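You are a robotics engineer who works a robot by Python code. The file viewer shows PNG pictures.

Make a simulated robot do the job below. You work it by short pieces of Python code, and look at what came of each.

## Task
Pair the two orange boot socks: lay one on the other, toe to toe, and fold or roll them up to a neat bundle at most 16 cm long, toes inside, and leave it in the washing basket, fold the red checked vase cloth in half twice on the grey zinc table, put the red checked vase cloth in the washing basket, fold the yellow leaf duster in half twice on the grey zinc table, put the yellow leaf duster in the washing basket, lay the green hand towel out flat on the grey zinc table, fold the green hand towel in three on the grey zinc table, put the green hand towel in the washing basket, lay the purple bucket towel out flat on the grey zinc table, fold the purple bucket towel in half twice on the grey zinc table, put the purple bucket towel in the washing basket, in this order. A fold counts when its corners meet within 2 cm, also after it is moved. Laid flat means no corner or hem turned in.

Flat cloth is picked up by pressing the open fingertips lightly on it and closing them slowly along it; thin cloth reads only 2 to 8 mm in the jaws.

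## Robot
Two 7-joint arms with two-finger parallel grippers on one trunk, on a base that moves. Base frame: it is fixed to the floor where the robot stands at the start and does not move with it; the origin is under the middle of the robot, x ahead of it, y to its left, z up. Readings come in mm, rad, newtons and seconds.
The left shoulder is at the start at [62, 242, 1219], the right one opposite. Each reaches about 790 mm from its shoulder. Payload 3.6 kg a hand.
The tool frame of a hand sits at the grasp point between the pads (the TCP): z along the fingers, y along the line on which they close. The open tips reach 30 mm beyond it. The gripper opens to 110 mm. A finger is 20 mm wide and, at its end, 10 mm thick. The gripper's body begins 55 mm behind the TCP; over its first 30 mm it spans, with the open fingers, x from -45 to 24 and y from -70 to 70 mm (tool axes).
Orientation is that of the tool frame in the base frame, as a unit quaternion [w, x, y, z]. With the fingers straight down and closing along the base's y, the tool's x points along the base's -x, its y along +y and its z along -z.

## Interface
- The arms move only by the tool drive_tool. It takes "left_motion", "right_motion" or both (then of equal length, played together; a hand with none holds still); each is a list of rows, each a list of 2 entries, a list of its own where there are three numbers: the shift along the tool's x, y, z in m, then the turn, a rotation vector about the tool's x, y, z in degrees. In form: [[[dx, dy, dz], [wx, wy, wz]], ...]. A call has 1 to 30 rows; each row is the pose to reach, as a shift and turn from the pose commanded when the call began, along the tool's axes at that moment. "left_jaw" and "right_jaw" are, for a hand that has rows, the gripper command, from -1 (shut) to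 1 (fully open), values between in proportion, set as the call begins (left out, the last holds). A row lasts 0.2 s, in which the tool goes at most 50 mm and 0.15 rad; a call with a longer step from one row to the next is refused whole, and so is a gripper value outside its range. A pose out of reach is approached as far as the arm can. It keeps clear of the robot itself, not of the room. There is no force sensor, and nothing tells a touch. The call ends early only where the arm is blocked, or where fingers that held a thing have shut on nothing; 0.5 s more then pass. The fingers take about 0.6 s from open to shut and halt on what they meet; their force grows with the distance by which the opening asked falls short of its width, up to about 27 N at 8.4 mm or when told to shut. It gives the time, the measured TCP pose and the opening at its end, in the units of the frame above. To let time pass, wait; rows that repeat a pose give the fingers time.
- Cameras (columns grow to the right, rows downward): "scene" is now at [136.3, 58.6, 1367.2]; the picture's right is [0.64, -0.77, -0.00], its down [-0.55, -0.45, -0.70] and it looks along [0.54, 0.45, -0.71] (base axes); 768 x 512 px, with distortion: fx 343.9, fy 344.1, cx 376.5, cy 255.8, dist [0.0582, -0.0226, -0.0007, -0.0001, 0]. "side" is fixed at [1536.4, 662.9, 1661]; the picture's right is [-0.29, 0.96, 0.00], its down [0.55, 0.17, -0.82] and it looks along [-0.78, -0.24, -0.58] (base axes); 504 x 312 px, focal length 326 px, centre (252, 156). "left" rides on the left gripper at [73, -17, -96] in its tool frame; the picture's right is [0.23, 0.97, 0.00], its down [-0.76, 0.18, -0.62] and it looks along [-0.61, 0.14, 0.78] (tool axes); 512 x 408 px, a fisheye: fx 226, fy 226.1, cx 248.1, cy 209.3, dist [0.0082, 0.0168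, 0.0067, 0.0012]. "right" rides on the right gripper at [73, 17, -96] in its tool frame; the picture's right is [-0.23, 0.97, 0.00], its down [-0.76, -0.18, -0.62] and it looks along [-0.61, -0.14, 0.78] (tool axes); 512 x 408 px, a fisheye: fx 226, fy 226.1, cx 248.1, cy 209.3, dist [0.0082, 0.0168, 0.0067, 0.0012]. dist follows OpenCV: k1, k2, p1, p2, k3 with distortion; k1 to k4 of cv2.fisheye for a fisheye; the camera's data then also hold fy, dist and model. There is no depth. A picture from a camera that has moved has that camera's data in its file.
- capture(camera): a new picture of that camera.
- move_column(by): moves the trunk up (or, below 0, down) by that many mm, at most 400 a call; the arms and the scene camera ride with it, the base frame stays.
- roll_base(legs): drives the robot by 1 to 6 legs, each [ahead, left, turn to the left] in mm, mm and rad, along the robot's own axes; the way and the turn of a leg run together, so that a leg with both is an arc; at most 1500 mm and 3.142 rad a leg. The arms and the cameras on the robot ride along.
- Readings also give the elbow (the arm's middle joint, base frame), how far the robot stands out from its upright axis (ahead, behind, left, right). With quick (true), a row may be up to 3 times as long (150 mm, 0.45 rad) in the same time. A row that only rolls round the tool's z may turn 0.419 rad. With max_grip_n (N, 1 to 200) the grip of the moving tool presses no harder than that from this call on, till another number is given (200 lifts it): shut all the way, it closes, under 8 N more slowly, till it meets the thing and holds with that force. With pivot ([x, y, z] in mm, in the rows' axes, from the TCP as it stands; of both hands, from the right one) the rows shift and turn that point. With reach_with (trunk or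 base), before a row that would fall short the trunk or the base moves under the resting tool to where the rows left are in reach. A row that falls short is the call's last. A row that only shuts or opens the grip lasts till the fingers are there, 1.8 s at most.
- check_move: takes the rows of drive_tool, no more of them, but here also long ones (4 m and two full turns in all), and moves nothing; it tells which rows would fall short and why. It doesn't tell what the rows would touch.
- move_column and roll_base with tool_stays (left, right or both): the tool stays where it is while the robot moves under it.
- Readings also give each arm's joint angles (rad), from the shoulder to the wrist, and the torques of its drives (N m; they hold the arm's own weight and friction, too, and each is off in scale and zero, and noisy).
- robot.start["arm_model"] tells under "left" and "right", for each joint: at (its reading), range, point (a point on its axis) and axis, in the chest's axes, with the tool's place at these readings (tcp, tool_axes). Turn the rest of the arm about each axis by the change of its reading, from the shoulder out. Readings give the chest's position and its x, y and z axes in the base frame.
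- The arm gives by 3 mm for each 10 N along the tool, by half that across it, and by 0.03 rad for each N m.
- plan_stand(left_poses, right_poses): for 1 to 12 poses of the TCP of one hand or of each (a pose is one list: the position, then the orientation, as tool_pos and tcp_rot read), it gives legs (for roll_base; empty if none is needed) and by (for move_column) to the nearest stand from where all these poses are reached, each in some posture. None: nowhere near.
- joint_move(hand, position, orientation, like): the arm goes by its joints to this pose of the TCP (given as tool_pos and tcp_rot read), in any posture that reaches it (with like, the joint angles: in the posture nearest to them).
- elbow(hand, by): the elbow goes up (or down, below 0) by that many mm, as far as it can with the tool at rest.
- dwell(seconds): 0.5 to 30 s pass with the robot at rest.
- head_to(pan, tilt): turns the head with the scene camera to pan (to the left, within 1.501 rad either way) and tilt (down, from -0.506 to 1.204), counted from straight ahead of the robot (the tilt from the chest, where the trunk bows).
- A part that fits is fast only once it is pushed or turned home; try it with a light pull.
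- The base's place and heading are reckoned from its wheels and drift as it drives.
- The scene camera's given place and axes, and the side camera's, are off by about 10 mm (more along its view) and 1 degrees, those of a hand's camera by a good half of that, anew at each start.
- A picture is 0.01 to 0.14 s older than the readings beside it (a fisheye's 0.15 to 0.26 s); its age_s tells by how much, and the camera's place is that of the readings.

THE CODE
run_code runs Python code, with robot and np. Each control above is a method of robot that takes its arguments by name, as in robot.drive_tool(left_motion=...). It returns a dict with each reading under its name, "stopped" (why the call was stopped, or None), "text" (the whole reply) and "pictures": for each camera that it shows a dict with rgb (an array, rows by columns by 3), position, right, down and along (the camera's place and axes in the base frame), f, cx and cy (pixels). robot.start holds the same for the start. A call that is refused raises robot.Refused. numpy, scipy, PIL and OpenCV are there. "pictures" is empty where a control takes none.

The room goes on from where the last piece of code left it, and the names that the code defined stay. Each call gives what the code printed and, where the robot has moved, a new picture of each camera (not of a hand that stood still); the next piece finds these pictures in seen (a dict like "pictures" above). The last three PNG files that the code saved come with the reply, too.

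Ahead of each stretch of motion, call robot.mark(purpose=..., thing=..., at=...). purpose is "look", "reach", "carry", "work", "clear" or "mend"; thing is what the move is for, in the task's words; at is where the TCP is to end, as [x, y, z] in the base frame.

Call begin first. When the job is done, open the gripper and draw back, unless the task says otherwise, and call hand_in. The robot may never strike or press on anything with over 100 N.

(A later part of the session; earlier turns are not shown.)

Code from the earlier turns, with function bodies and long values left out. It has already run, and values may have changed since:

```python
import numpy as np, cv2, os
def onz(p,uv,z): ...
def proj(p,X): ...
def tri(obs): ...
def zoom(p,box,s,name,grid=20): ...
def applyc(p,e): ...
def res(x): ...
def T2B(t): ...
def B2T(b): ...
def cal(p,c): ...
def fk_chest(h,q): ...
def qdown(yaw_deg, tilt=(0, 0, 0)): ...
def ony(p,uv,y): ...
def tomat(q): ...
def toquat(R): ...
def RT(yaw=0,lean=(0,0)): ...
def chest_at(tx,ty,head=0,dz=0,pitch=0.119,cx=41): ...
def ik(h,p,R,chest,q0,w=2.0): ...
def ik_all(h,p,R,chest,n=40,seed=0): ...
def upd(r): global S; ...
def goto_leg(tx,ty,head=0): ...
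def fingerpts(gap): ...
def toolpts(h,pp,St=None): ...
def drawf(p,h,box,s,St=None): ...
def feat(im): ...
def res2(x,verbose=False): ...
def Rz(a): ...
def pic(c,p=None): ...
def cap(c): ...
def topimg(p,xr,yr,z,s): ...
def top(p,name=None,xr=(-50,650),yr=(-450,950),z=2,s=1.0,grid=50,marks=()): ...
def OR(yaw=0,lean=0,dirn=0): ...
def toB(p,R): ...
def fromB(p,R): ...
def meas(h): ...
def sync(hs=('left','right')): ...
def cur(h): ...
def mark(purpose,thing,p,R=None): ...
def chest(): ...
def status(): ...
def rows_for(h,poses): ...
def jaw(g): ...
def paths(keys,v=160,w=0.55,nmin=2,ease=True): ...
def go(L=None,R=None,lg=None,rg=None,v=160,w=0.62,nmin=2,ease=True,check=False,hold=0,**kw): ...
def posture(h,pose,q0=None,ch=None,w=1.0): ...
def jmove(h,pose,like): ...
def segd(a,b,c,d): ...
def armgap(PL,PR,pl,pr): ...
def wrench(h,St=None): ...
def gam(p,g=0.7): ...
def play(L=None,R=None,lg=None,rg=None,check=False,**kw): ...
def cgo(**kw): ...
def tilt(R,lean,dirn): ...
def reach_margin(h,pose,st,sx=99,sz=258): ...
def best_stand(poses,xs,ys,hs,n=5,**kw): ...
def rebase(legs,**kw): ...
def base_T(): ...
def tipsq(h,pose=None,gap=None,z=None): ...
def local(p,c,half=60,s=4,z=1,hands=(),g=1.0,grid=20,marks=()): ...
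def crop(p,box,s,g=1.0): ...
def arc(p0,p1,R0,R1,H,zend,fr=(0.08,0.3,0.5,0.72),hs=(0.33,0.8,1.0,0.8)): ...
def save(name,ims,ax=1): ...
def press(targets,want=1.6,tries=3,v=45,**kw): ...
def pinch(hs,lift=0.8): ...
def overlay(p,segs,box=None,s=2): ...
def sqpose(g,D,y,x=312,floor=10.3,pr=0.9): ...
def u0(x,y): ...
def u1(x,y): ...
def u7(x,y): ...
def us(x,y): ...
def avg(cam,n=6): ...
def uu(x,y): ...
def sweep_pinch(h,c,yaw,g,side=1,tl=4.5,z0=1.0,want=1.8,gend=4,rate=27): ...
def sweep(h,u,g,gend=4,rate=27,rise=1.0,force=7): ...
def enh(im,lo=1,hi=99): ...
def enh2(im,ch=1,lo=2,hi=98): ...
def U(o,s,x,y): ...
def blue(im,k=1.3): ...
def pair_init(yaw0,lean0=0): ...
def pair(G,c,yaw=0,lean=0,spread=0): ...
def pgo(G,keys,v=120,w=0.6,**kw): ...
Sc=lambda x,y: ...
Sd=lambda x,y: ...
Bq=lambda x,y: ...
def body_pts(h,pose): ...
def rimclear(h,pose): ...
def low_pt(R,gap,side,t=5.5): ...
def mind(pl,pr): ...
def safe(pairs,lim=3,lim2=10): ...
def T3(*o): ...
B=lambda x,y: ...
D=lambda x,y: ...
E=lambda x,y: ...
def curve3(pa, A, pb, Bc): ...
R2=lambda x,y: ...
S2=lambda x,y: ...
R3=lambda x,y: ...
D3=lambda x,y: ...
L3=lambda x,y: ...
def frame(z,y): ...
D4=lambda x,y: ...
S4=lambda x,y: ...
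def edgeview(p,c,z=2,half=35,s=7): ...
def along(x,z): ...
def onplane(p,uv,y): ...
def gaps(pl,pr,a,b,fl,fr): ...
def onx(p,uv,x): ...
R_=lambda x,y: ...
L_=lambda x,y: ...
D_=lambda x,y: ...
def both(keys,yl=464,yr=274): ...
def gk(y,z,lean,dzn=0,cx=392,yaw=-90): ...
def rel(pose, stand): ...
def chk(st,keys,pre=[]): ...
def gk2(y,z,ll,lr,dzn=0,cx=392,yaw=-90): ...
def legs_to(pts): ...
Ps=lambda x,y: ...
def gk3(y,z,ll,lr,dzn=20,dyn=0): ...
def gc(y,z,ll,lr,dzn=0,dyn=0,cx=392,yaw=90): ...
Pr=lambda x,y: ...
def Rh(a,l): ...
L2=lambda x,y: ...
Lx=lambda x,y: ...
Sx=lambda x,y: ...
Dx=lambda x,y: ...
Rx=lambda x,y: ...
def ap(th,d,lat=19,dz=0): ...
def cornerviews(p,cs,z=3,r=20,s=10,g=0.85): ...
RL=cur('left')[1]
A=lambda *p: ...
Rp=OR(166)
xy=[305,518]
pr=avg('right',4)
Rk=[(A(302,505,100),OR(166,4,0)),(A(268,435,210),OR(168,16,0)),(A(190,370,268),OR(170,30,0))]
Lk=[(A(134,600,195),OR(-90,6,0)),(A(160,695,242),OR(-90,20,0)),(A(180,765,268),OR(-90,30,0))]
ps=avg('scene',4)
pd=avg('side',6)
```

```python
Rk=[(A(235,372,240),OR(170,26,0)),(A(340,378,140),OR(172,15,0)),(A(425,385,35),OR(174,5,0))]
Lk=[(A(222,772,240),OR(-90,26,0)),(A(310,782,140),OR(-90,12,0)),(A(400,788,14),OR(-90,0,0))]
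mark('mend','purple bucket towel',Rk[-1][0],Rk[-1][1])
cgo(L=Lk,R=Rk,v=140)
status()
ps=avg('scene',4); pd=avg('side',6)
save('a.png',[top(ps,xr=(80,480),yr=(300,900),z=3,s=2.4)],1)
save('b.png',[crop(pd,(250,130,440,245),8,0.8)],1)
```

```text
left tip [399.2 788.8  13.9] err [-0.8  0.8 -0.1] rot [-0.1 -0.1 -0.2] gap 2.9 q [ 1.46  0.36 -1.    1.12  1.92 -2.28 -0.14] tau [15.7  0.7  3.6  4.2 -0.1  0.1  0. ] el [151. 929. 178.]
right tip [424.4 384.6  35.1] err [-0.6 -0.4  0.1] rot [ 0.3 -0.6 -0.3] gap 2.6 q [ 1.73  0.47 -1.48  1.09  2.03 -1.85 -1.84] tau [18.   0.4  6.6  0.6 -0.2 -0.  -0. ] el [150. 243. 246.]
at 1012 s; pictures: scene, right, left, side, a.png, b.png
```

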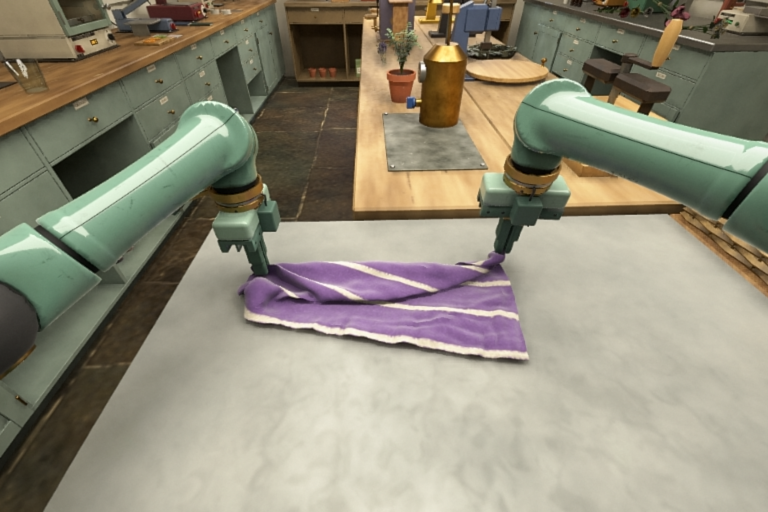

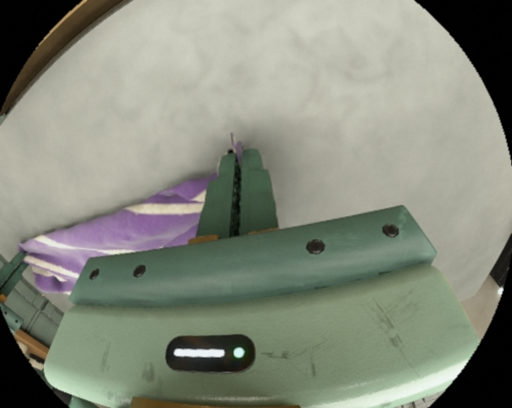

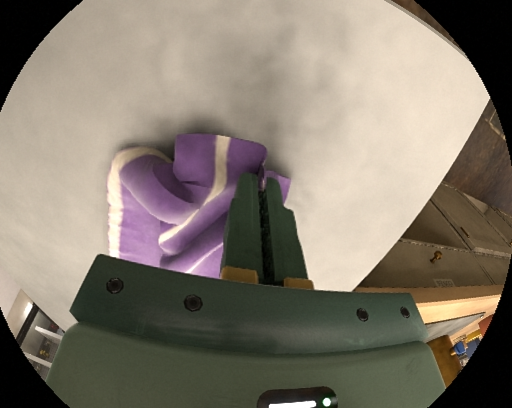

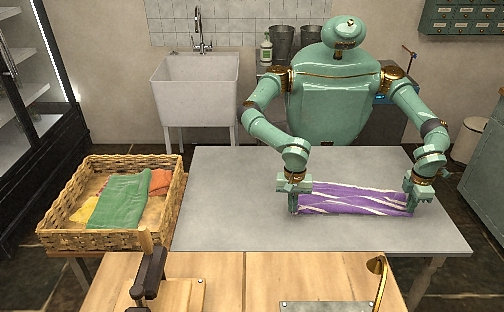

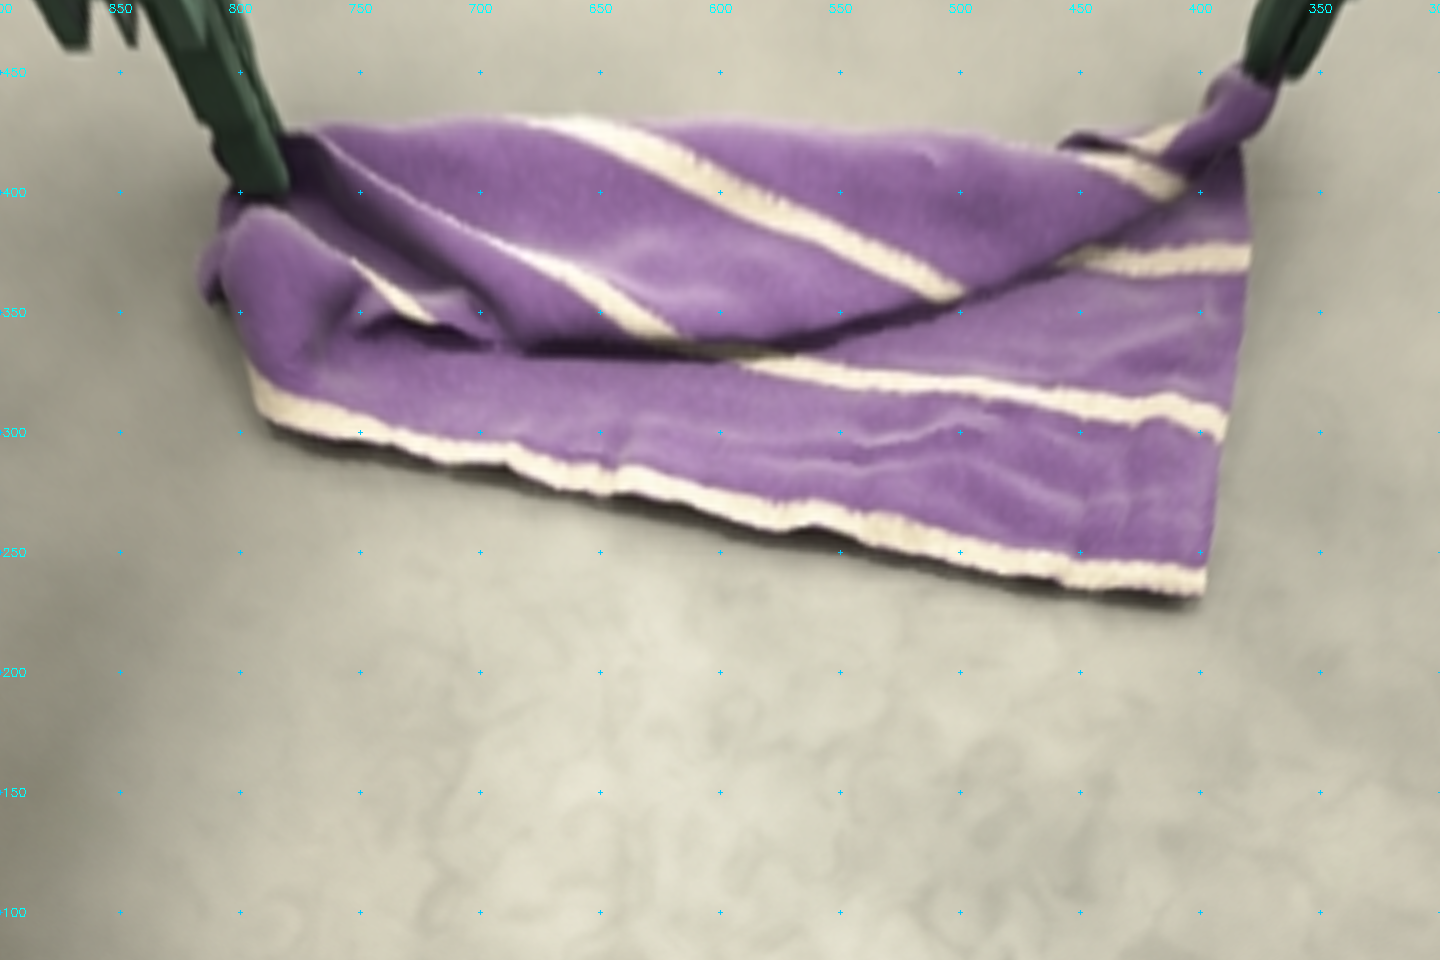

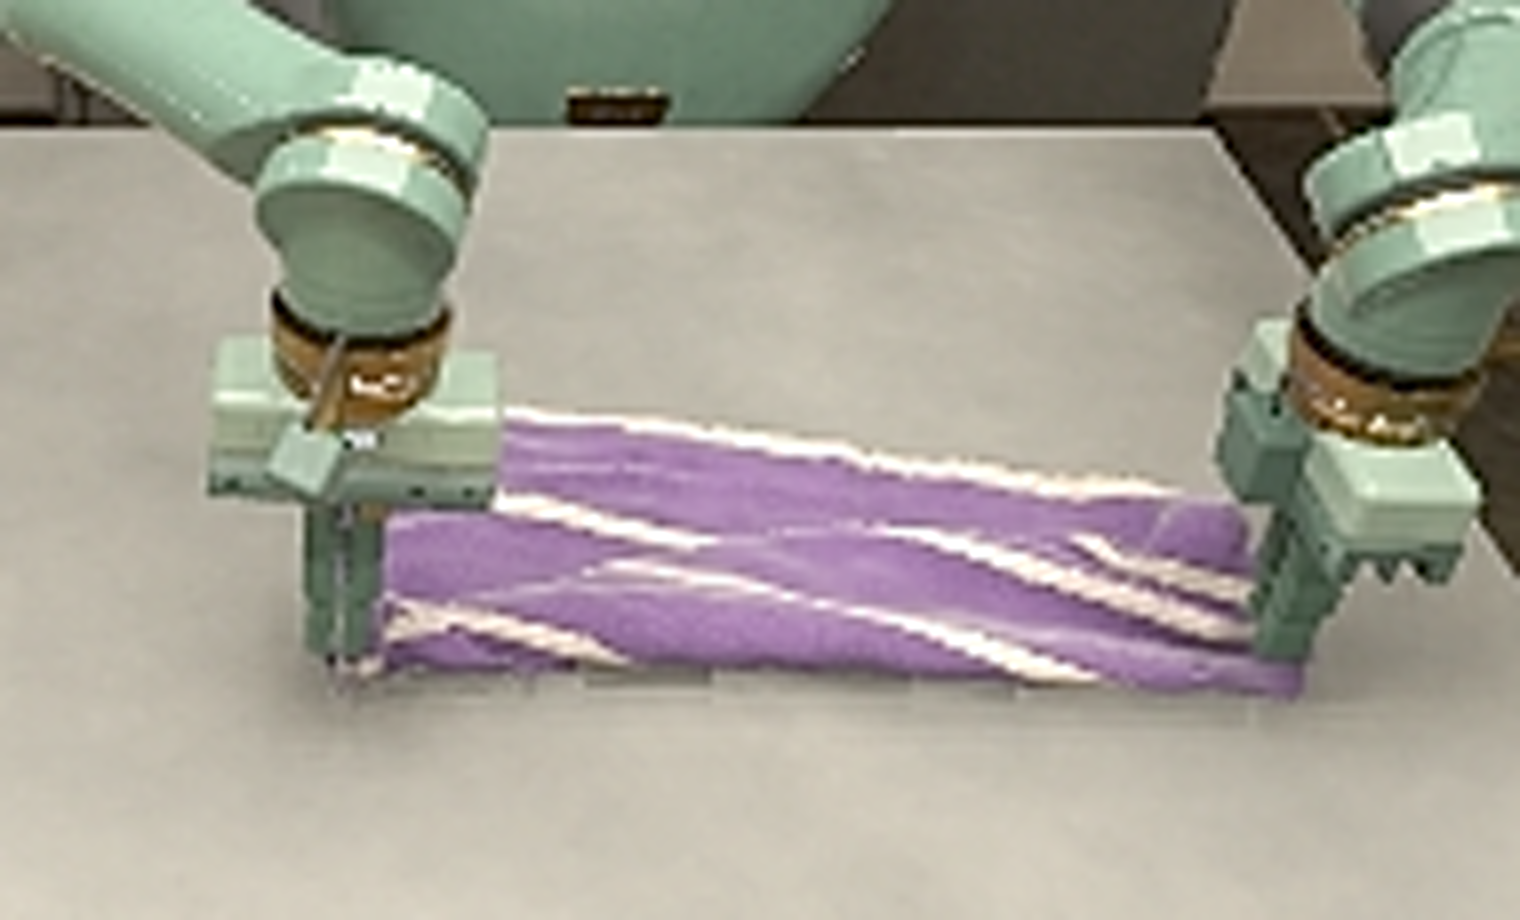

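```python
Lk=[(A(398,789,50),OR(-88)),(A(345,680,85),OR(-60)),(A(275,500,65),OR(-20)),(A(252,425,25),OR(-7)),(A(251,424,9),OR(-7))]
print([round(mind(a,cur('right'))) for a in Lk])
print(go(L=Lk+[(A(251,424,0),OR(-7))],v=160,check=True))
```

```text
[290, 168, 66, 75, 78]
every row is in reach
at 1012 s; pictures: scene, side
```

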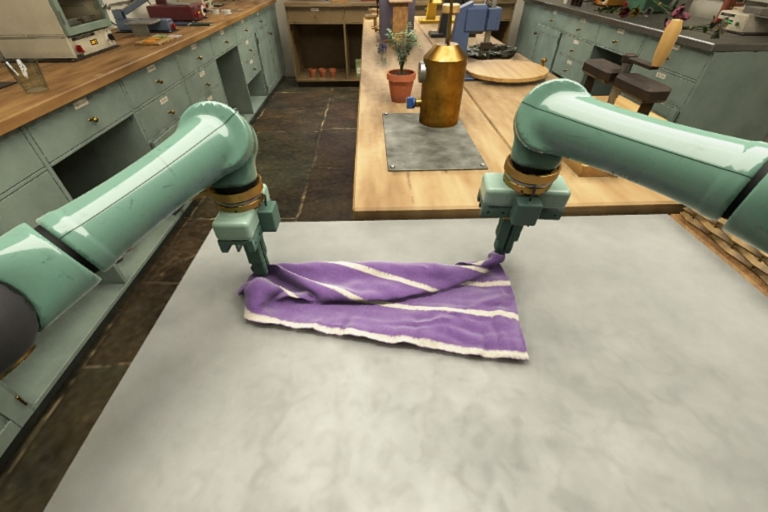

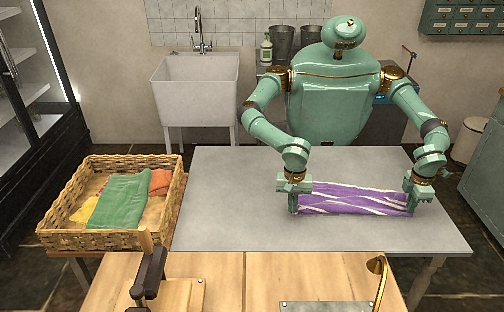

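```python
mark('mend','purple bucket towel',A(251,424,2),OR(-7))
o=paths({'left':Lk[:4]},170,0.62)
play(L=[cur('left')]+o['left'],lg=34)
status()
pl=avg('left',4)
save('a.png',[top(pl,xr=(190,350),yr=(340,500),z=3,s=5,grid=20,marks=[(251,424)])],1)
```

```text
left tip [251.5 425.6  26. ] err [-0.5  0.6  1. ] rot [-0.  -0.1  0.3] gap 33.8 q [ 1.75 -0.41 -1.57  0.85  2.15 -1.9   1.76] tau [13.1 -0.   3.6  1.  -0.1  0.1  0. ] el [136. 691. 250.]
right tip [424.5 384.7  35.3] err [-0.5 -0.3  0.3] rot [ 0.3 -0.6 -0.3] gap 2.6 q [ 1.74  0.47 -1.48  1.09  2.03 -1.85 -1.83] tau [17.4  0.2  6.8  0.2 -0.3  0.  -0. ] el [150. 242. 246.]
at 1016 s; pictures: scene, left, side, a.png
```

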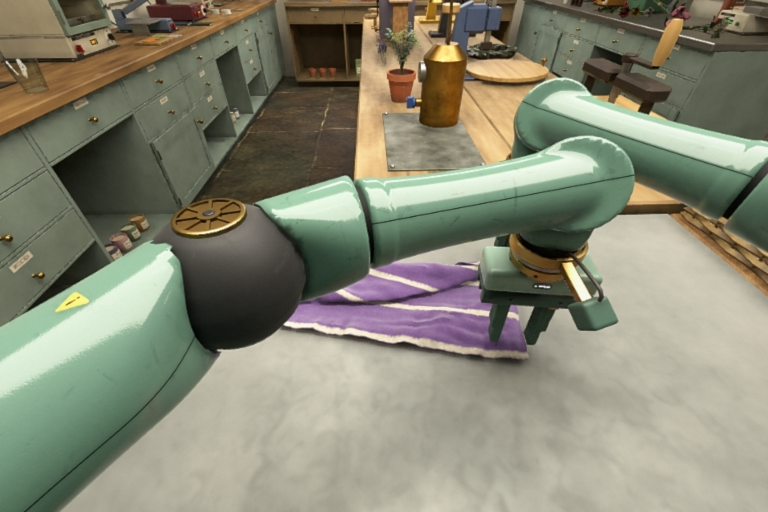

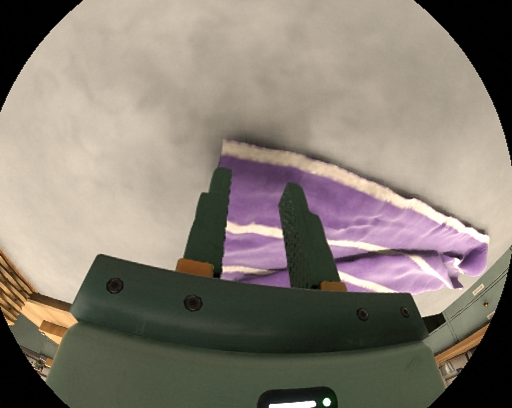

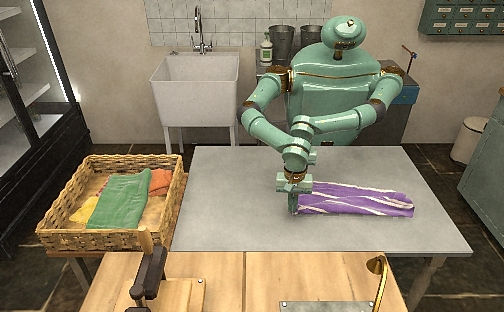

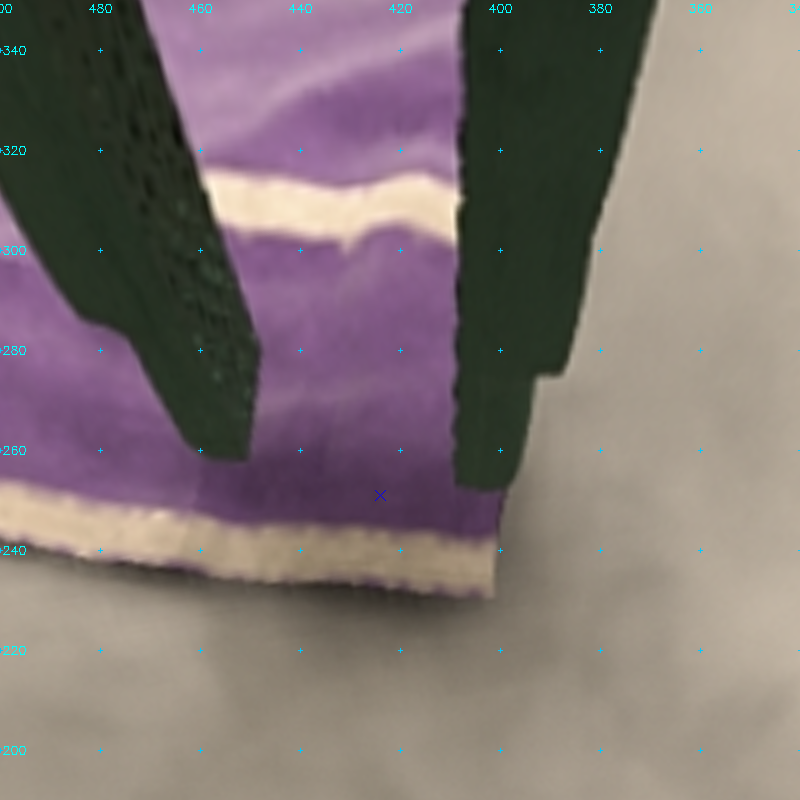

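```python
Rp=OR(-7); xy=[249,426]
press({'left':(xy,1.0,Rp)},want=1.6)
pinch(['left'],lift=0.8)
status()
pl=avg('left',4)
save('a.png',[crop(pl,(160,90,360,280),5,0.7)],1)
print(robot.start['arm_model']['left'].keys() if isinstance(robot.start['arm_model']['left'],dict) else '')
```

```text
z {'left': 1.0} give {'left': 2.0}
gaps {'left': 2.3} {'left': 2.1}
left tip [249.1 425.6   3. ] err [ 0.1 -0.4  1.2] rot [ 0.   0.2 -0. ] gap 2.1 q [ 1.7  -0.41 -1.59  0.85  2.1  -1.86  1.73] tau [11.8 -0.8  2.6  1.5  0.1  0.2  0. ] el [135. 691. 236.]
right tip [424.5 384.6  35.5] err [-0.5 -0.4  0.5] rot [ 0.3 -0.6 -0.3] gap 2.6 q [ 1.74  0.47 -1.48  1.09  2.03 -1.85 -1.83] tau [17.5 -0.   6.6 -0.1 -0.2  0.  -0. ] el [150. 242. 246.]
dict_keys(['at', 'range', 'point', 'axis', 'slides', 'tcp', 'tool_axes'])
at 1020 s; pictures: scene, left, side, a.png
```

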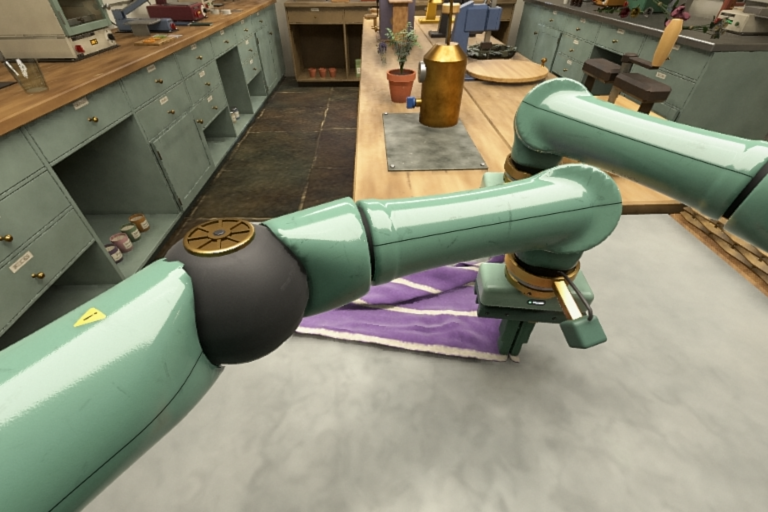

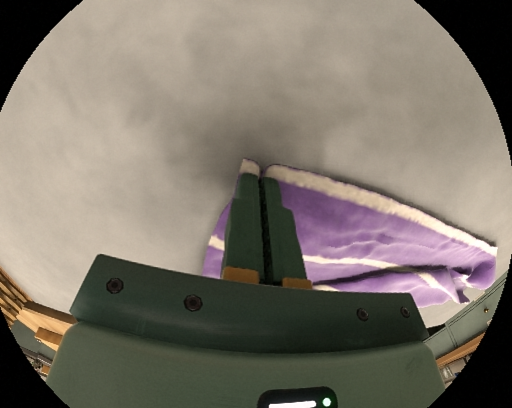

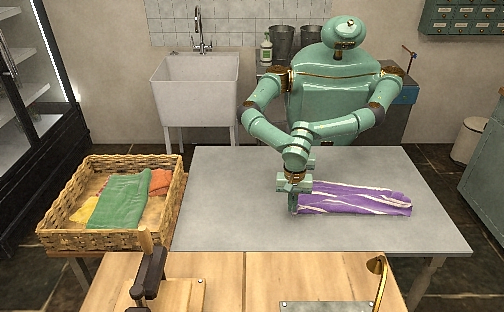

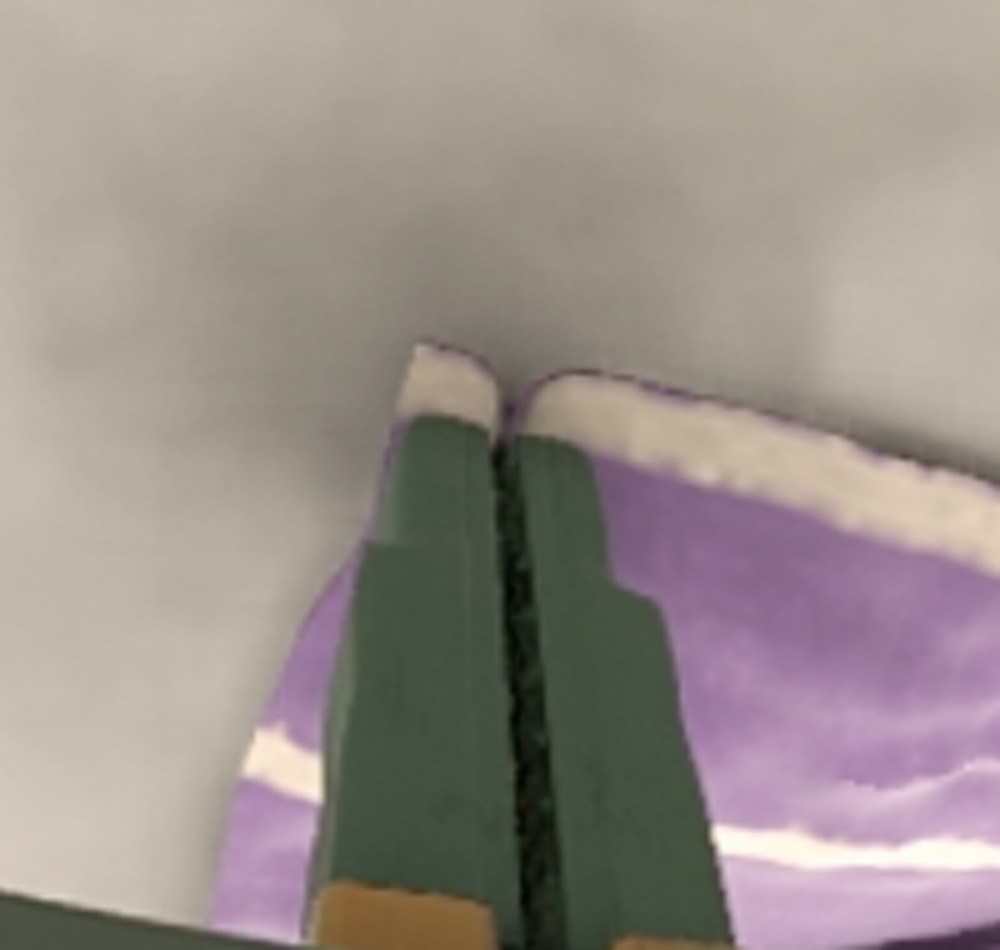

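```python
def PR(c,yaw,hs,lean):
    c=A(*c); d=Rz(np.radians(yaw))@[0,hs,0]
    return (c+d,OR(yaw-90,lean,0)),(c-d,OR(yaw+90,lean,0))
K=[PR((335,435,75),70,104,4),PR((345,500,165),42,120,18),PR((400,560,275),12,128,40),PR((475,580,380),0,130,58),PR((535,580,455),0,131,70)]
print([round(mind(*k)) for k in K])
mark('mend','purple bucket towel',K[-1][0][0],K[-1][0][1])
cgo(L=[k[0] for k in K],R=[k[1] for k in K],v=160)
status()
ps=avg('scene',3); pd=avg('side',4)
save('a.png',[crop(ps,(230,20,560,330),3,0.6),crop(pd,(270,90,410,245),6,0.8)],1)
```

```text
[118, 145, 163, 170, 172]
left tip [538.3 710.7 454. ] err [ 3.3 -0.3 -1. ] rot [ 0.2  0.2 -0.4] gap 1.8 q [ 2.02  0.13 -0.91  0.97  1.01 -1.56 -0.49] tau [16.3  2.   3.   1.9 -0.9  0.  -0. ] el [161. 860. 350.]
right tip [533.1 449.3 457.1] err [-1.9  0.3  2.1] rot [ 0.7 -0.2  0.1] gap 2.6 q [ 2.25  0.34 -1.45  1.06  1.36 -1.31 -0.39] tau [16.4  1.7  5.8 -2.2 -1.2 -0.2  0. ] el [128. 282. 400.]
at 1026 s; pictures: scene, right, left, side, a.png
```

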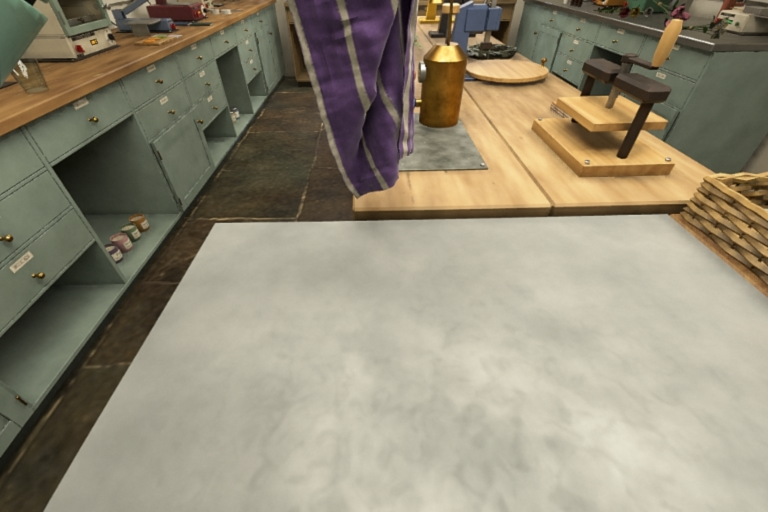

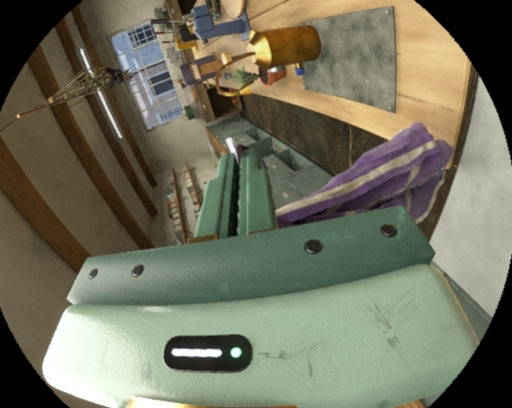

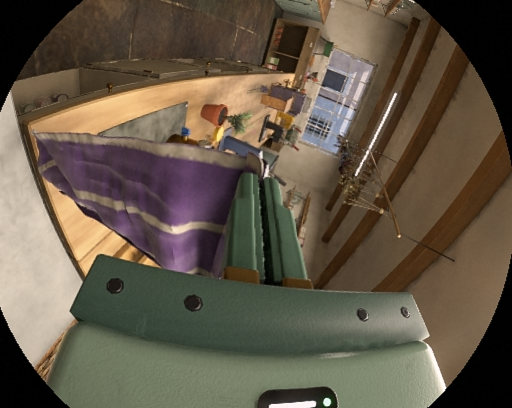

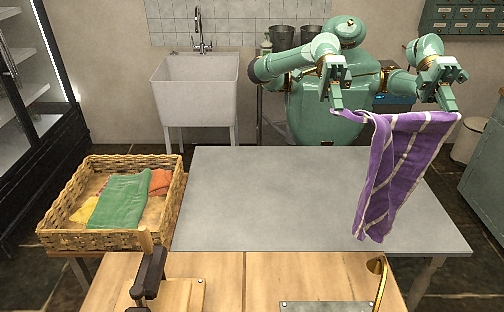

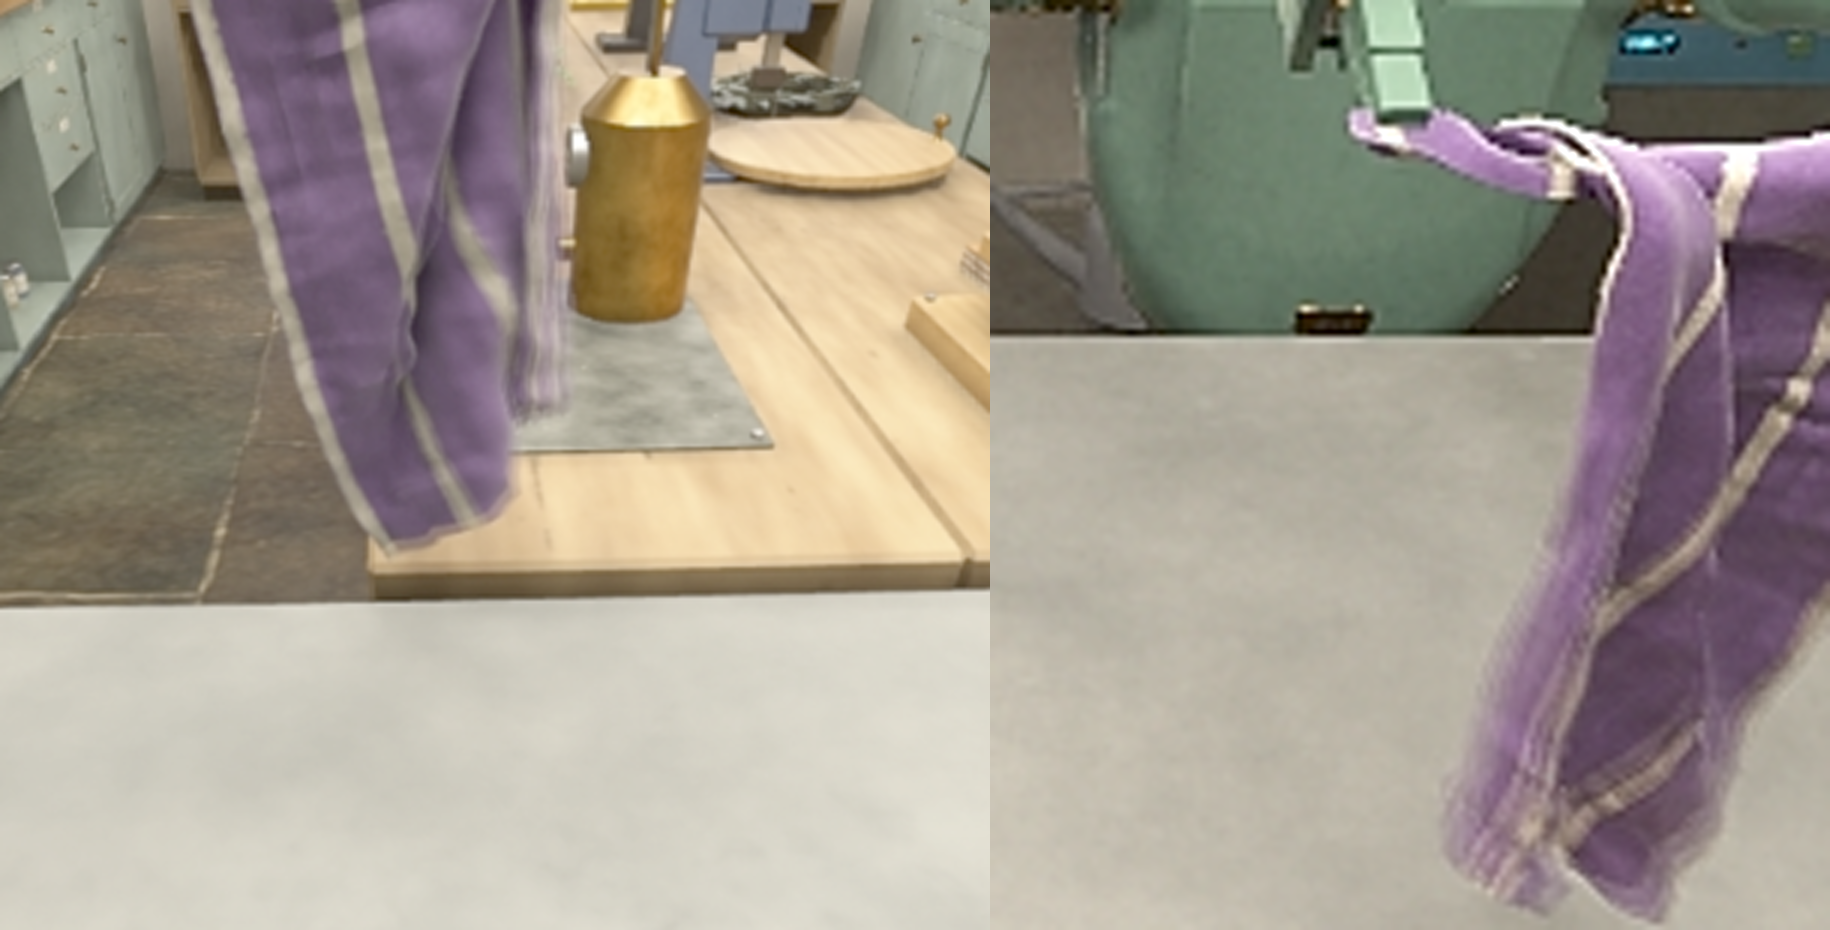

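```python
pl=avg('left',3); pd=avg('side',6); ps=avg('scene',2)
save('a.png',[crop(pl,(200,130,320,250),7,0.7),crop(pd,(410,85,480,155),12,0.8)],1)
print(T3((ps,(359,197)),(pd,(381,242))))
```

```text
(array([578.7, 628.5,  43.4]), array([0.2, 0.2]))
at 1029 s; pictures: a.png
```

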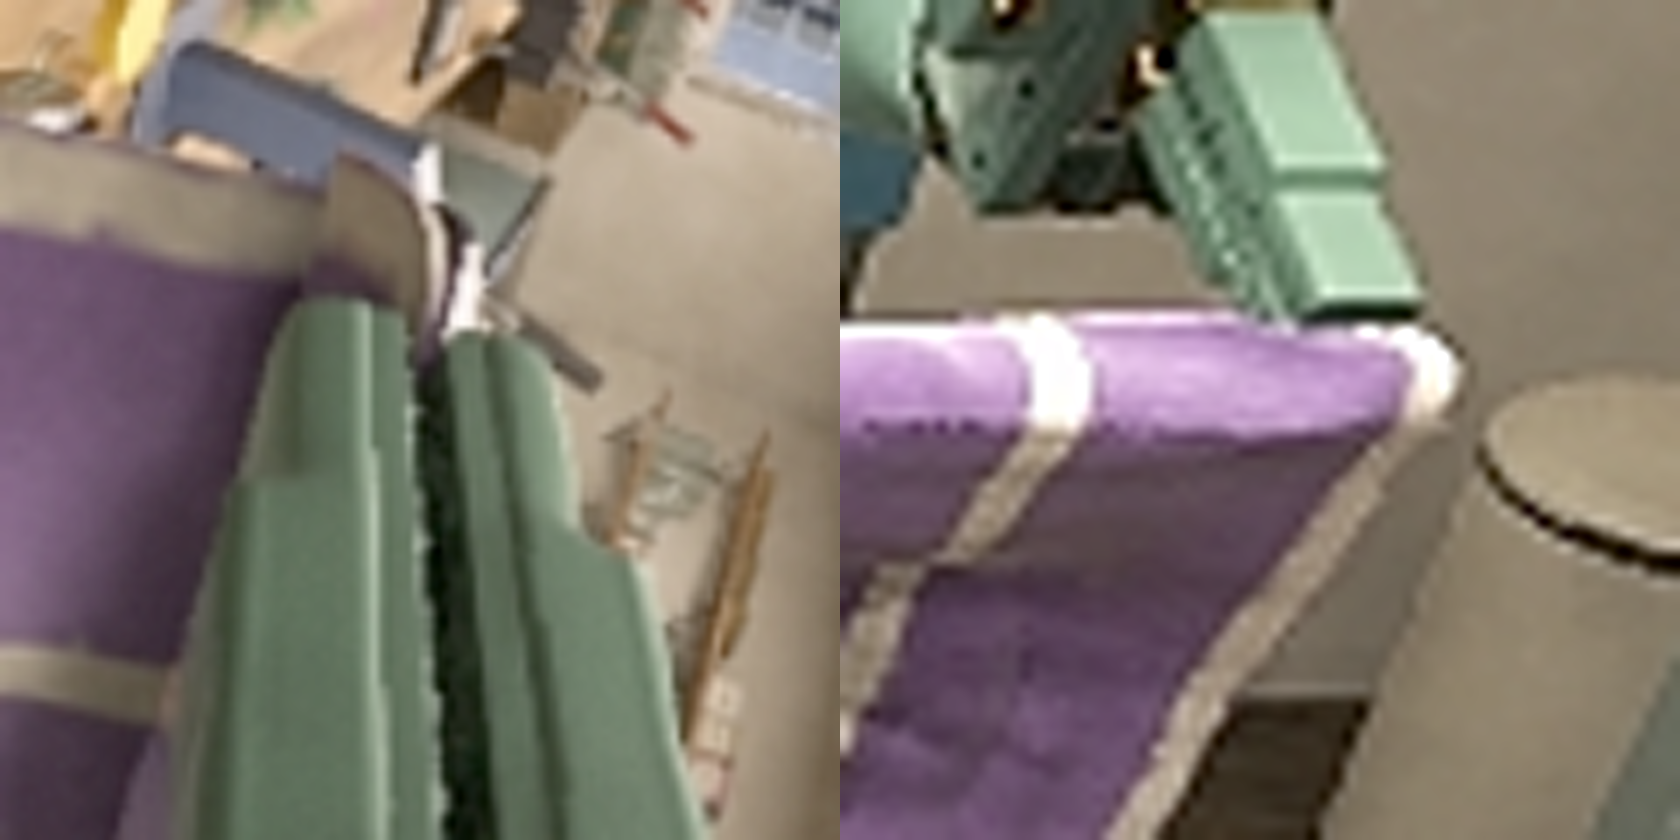

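```python
K=[PR((495,560,440),0,122,64),PR((400,525,380),0,120,52),PR((275,498,315),0,120,40),PR((170,490,285),0,120,33)]
mark('mend','purple bucket towel',K[-1][0][0],K[-1][0][1])
cgo(L=[k[0] for k in K],R=[k[1] for k in K],v=150)
status()
ps=avg('scene',3); pd=avg('side',5); pl=avg('left',3)
save('a.png',[top(pl,xr=(200,500),yr=(400,700),z=3,s=2.6),crop(pd,(270,100,400,230),6,0.8)],1)
```

```text
left tip [171.7 610.  284.2] err [ 1.7  0.  -0.8] rot [-0.3  0.  -0.4] gap 1.8 q [ 2.34  0.24 -1.3   2.03  2.5  -2.28  1.06] tau [ 9.4  2.5  3.9 -4.8 -0.4 -0.5 -0. ] el [121. 890. 427.]
right tip [168.3 370.  284.3] err [-1.7 -0.  -0.7] rot [ 0.4 -0.5 -0. ] gap 2.6 q [ 2.68  1.07 -1.62  2.37  2.48 -1.96  0.37] tau [ 6.  -5.7  4.8 -4.8 -0.6 -0.2 -0.1] el [-30. 100. 394.]
at 1034 s; pictures: scene, right, left, side, a.png
```

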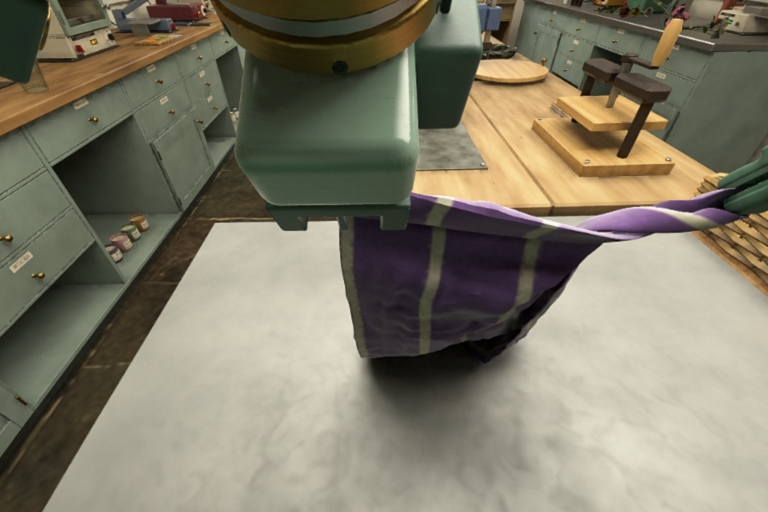

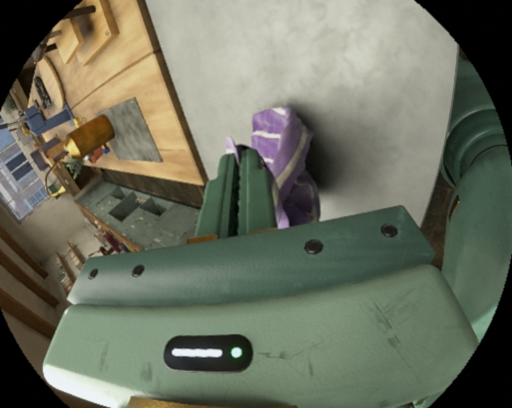

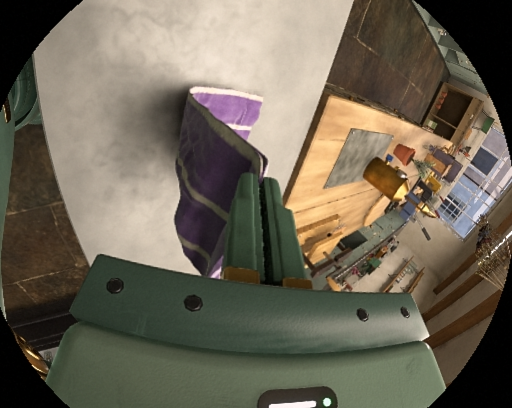

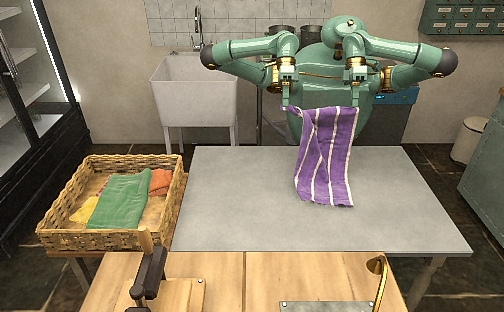

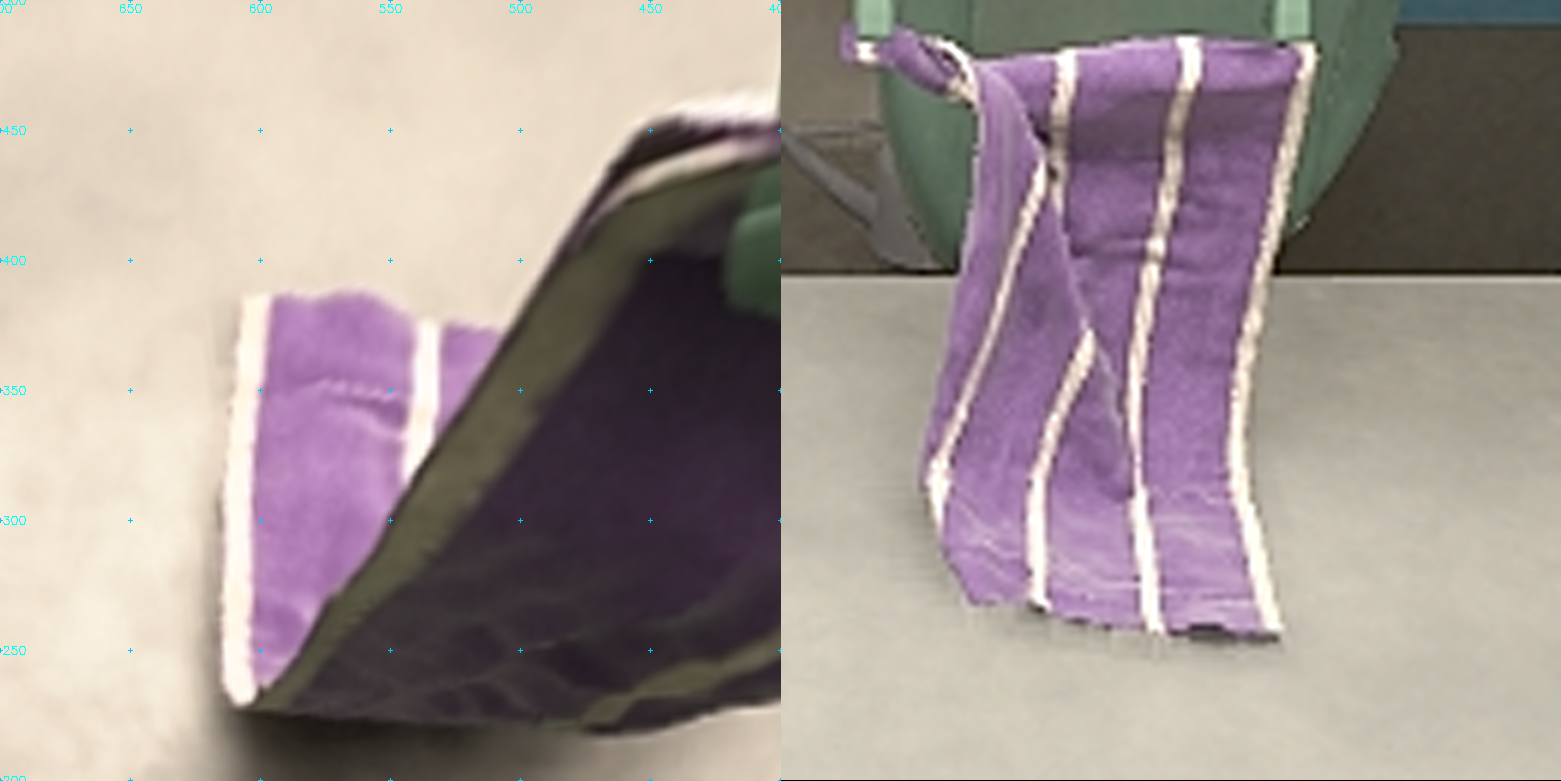

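```python
Rk=[(A(172,335,280),OR(92,32,0)),(A(260,350,200),OR(115,20,0)),(A(350,460,105),OR(155,6,0)),(A(370,565,45),OR(178)),(A(370,580,24),OR(179))]
print([round(mind(cur('left'),a)) for a in Rk]); t=go(R=Rk,v=170,check=True); print(t)
if 'every' in t:
    mark('mend','purple bucket towel',A(370,580,2),OR(179))
    o=paths({'right':Rk},170,0.62)
    play(R=[cur('right')]+o['right'],rg=34)
    status()
    pr=avg('right',4); pd=avg('side',5)
    save('a.png',[top(pr,xr=(280,440),yr=(490,650),z=3,s=5,grid=20,marks=[(370,580)]),crop(pd,(270,100,400,230),6,0.8)],1)
```

```text
[183, 174, 215, 262, 279]
every row is in reach
left tip [171.7 610.4 285. ] err [ 1.7  0.4 -0. ] rot [-0.3 -0.2 -0.4] gap 1.8 q [ 2.33  0.24 -1.3   2.03  2.5  -2.28  1.06] tau [ 9.6  2.8  3.7 -4.4 -0.4 -0.3  0. ] el [121. 890. 427.]
right tip [370.2 579.9  24.5] err [ 0.2 -0.1  0.5] rot [-0.  -0.2 -0. ] gap 33.5 q [ 1.73  0.06 -1.52  0.99  2.12 -1.93 -1.58] tau [17.7  0.   6.3  0.4 -0.3  0.1  0. ] el [172. 368. 244.]
at 1038 s; pictures: scene, right, side, a.png
```

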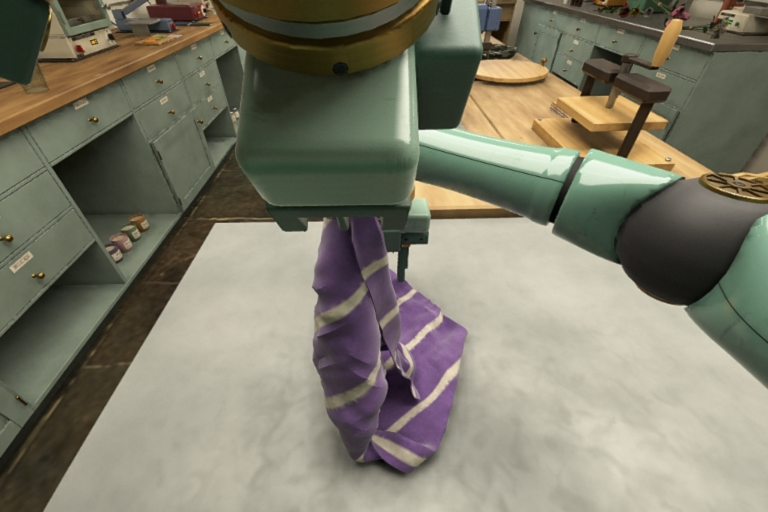

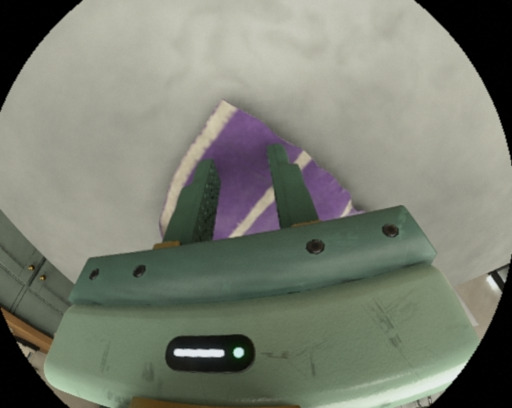

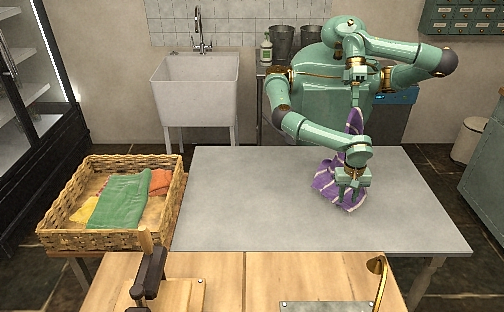

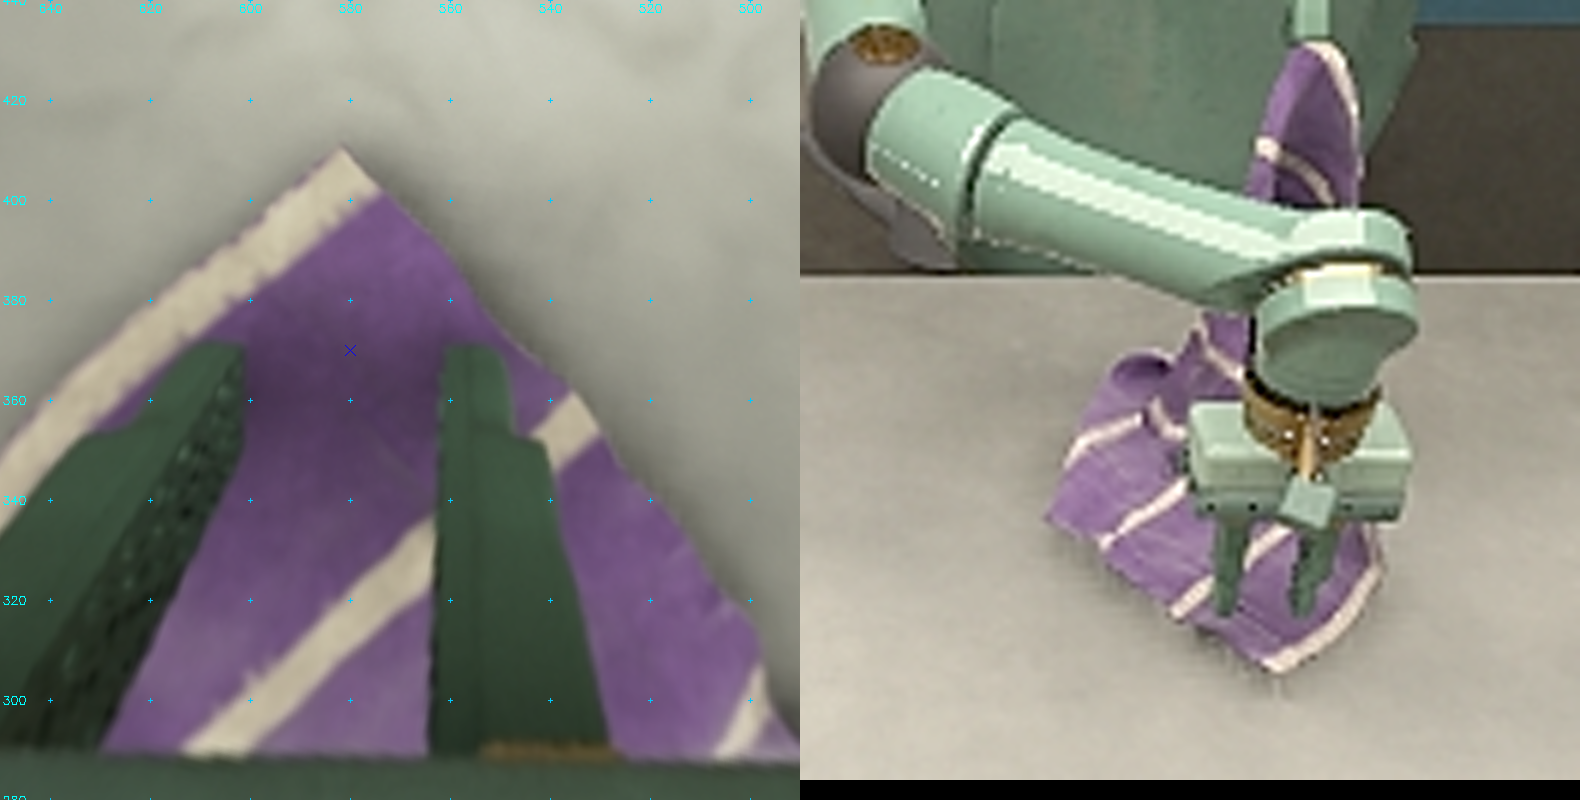

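```python
print(T3((pr,(223.5,99.5)),(pd,(349.3,211))))
Rp=OR(137); xy=[376,574]
sync(['right'])
go(R=[(A(*xy,14),Rp)],v=90,w=0.62)
pr=avg('right',3)
im=top(pr,xr=(300,460),yr=(490,650),z=3,s=5,grid=20,marks=[xy])
press({'right':(xy,0.8,Rp)},want=1.6)
pinch(['right'],lift=0.8)
status()
pr=avg('right',4)
save('a.png',[im,crop(pr,(160,80,330,240),5,0.7)],1)
```

```text
(array([410.3, 582.5,   1.6]), array([1.6, 1.6]))
z {'right': 0.8} give {'right': 3.6}
z {'right': 2.8} give {'right': 1.8}
gaps {'right': 2.3} {'right': 2.1}
left tip [171.3 610.1 284.9] err [ 1.3  0.1 -0.1] rot [-0.3 -0.2 -0.4] gap 1.8 q [ 2.34  0.24 -1.3   2.03  2.5  -2.29  1.06] tau [10.2  2.   3.9 -4.4 -0.4 -0.3  0.1] el [121. 890. 427.]
right tip [375.9 574.2   4.7] err [-0.1  0.2  1.1] rot [ 0.2  0.1 -0. ] gap 2.1 q [ 1.75  0.06 -1.64  0.96  2.15 -1.81 -0.93] tau [16.2 -0.1  5.6 -0.6 -0.2  0.1  0. ] el [172. 368. 246.]
at 1045 s; pictures: scene, right, side, a.png
```

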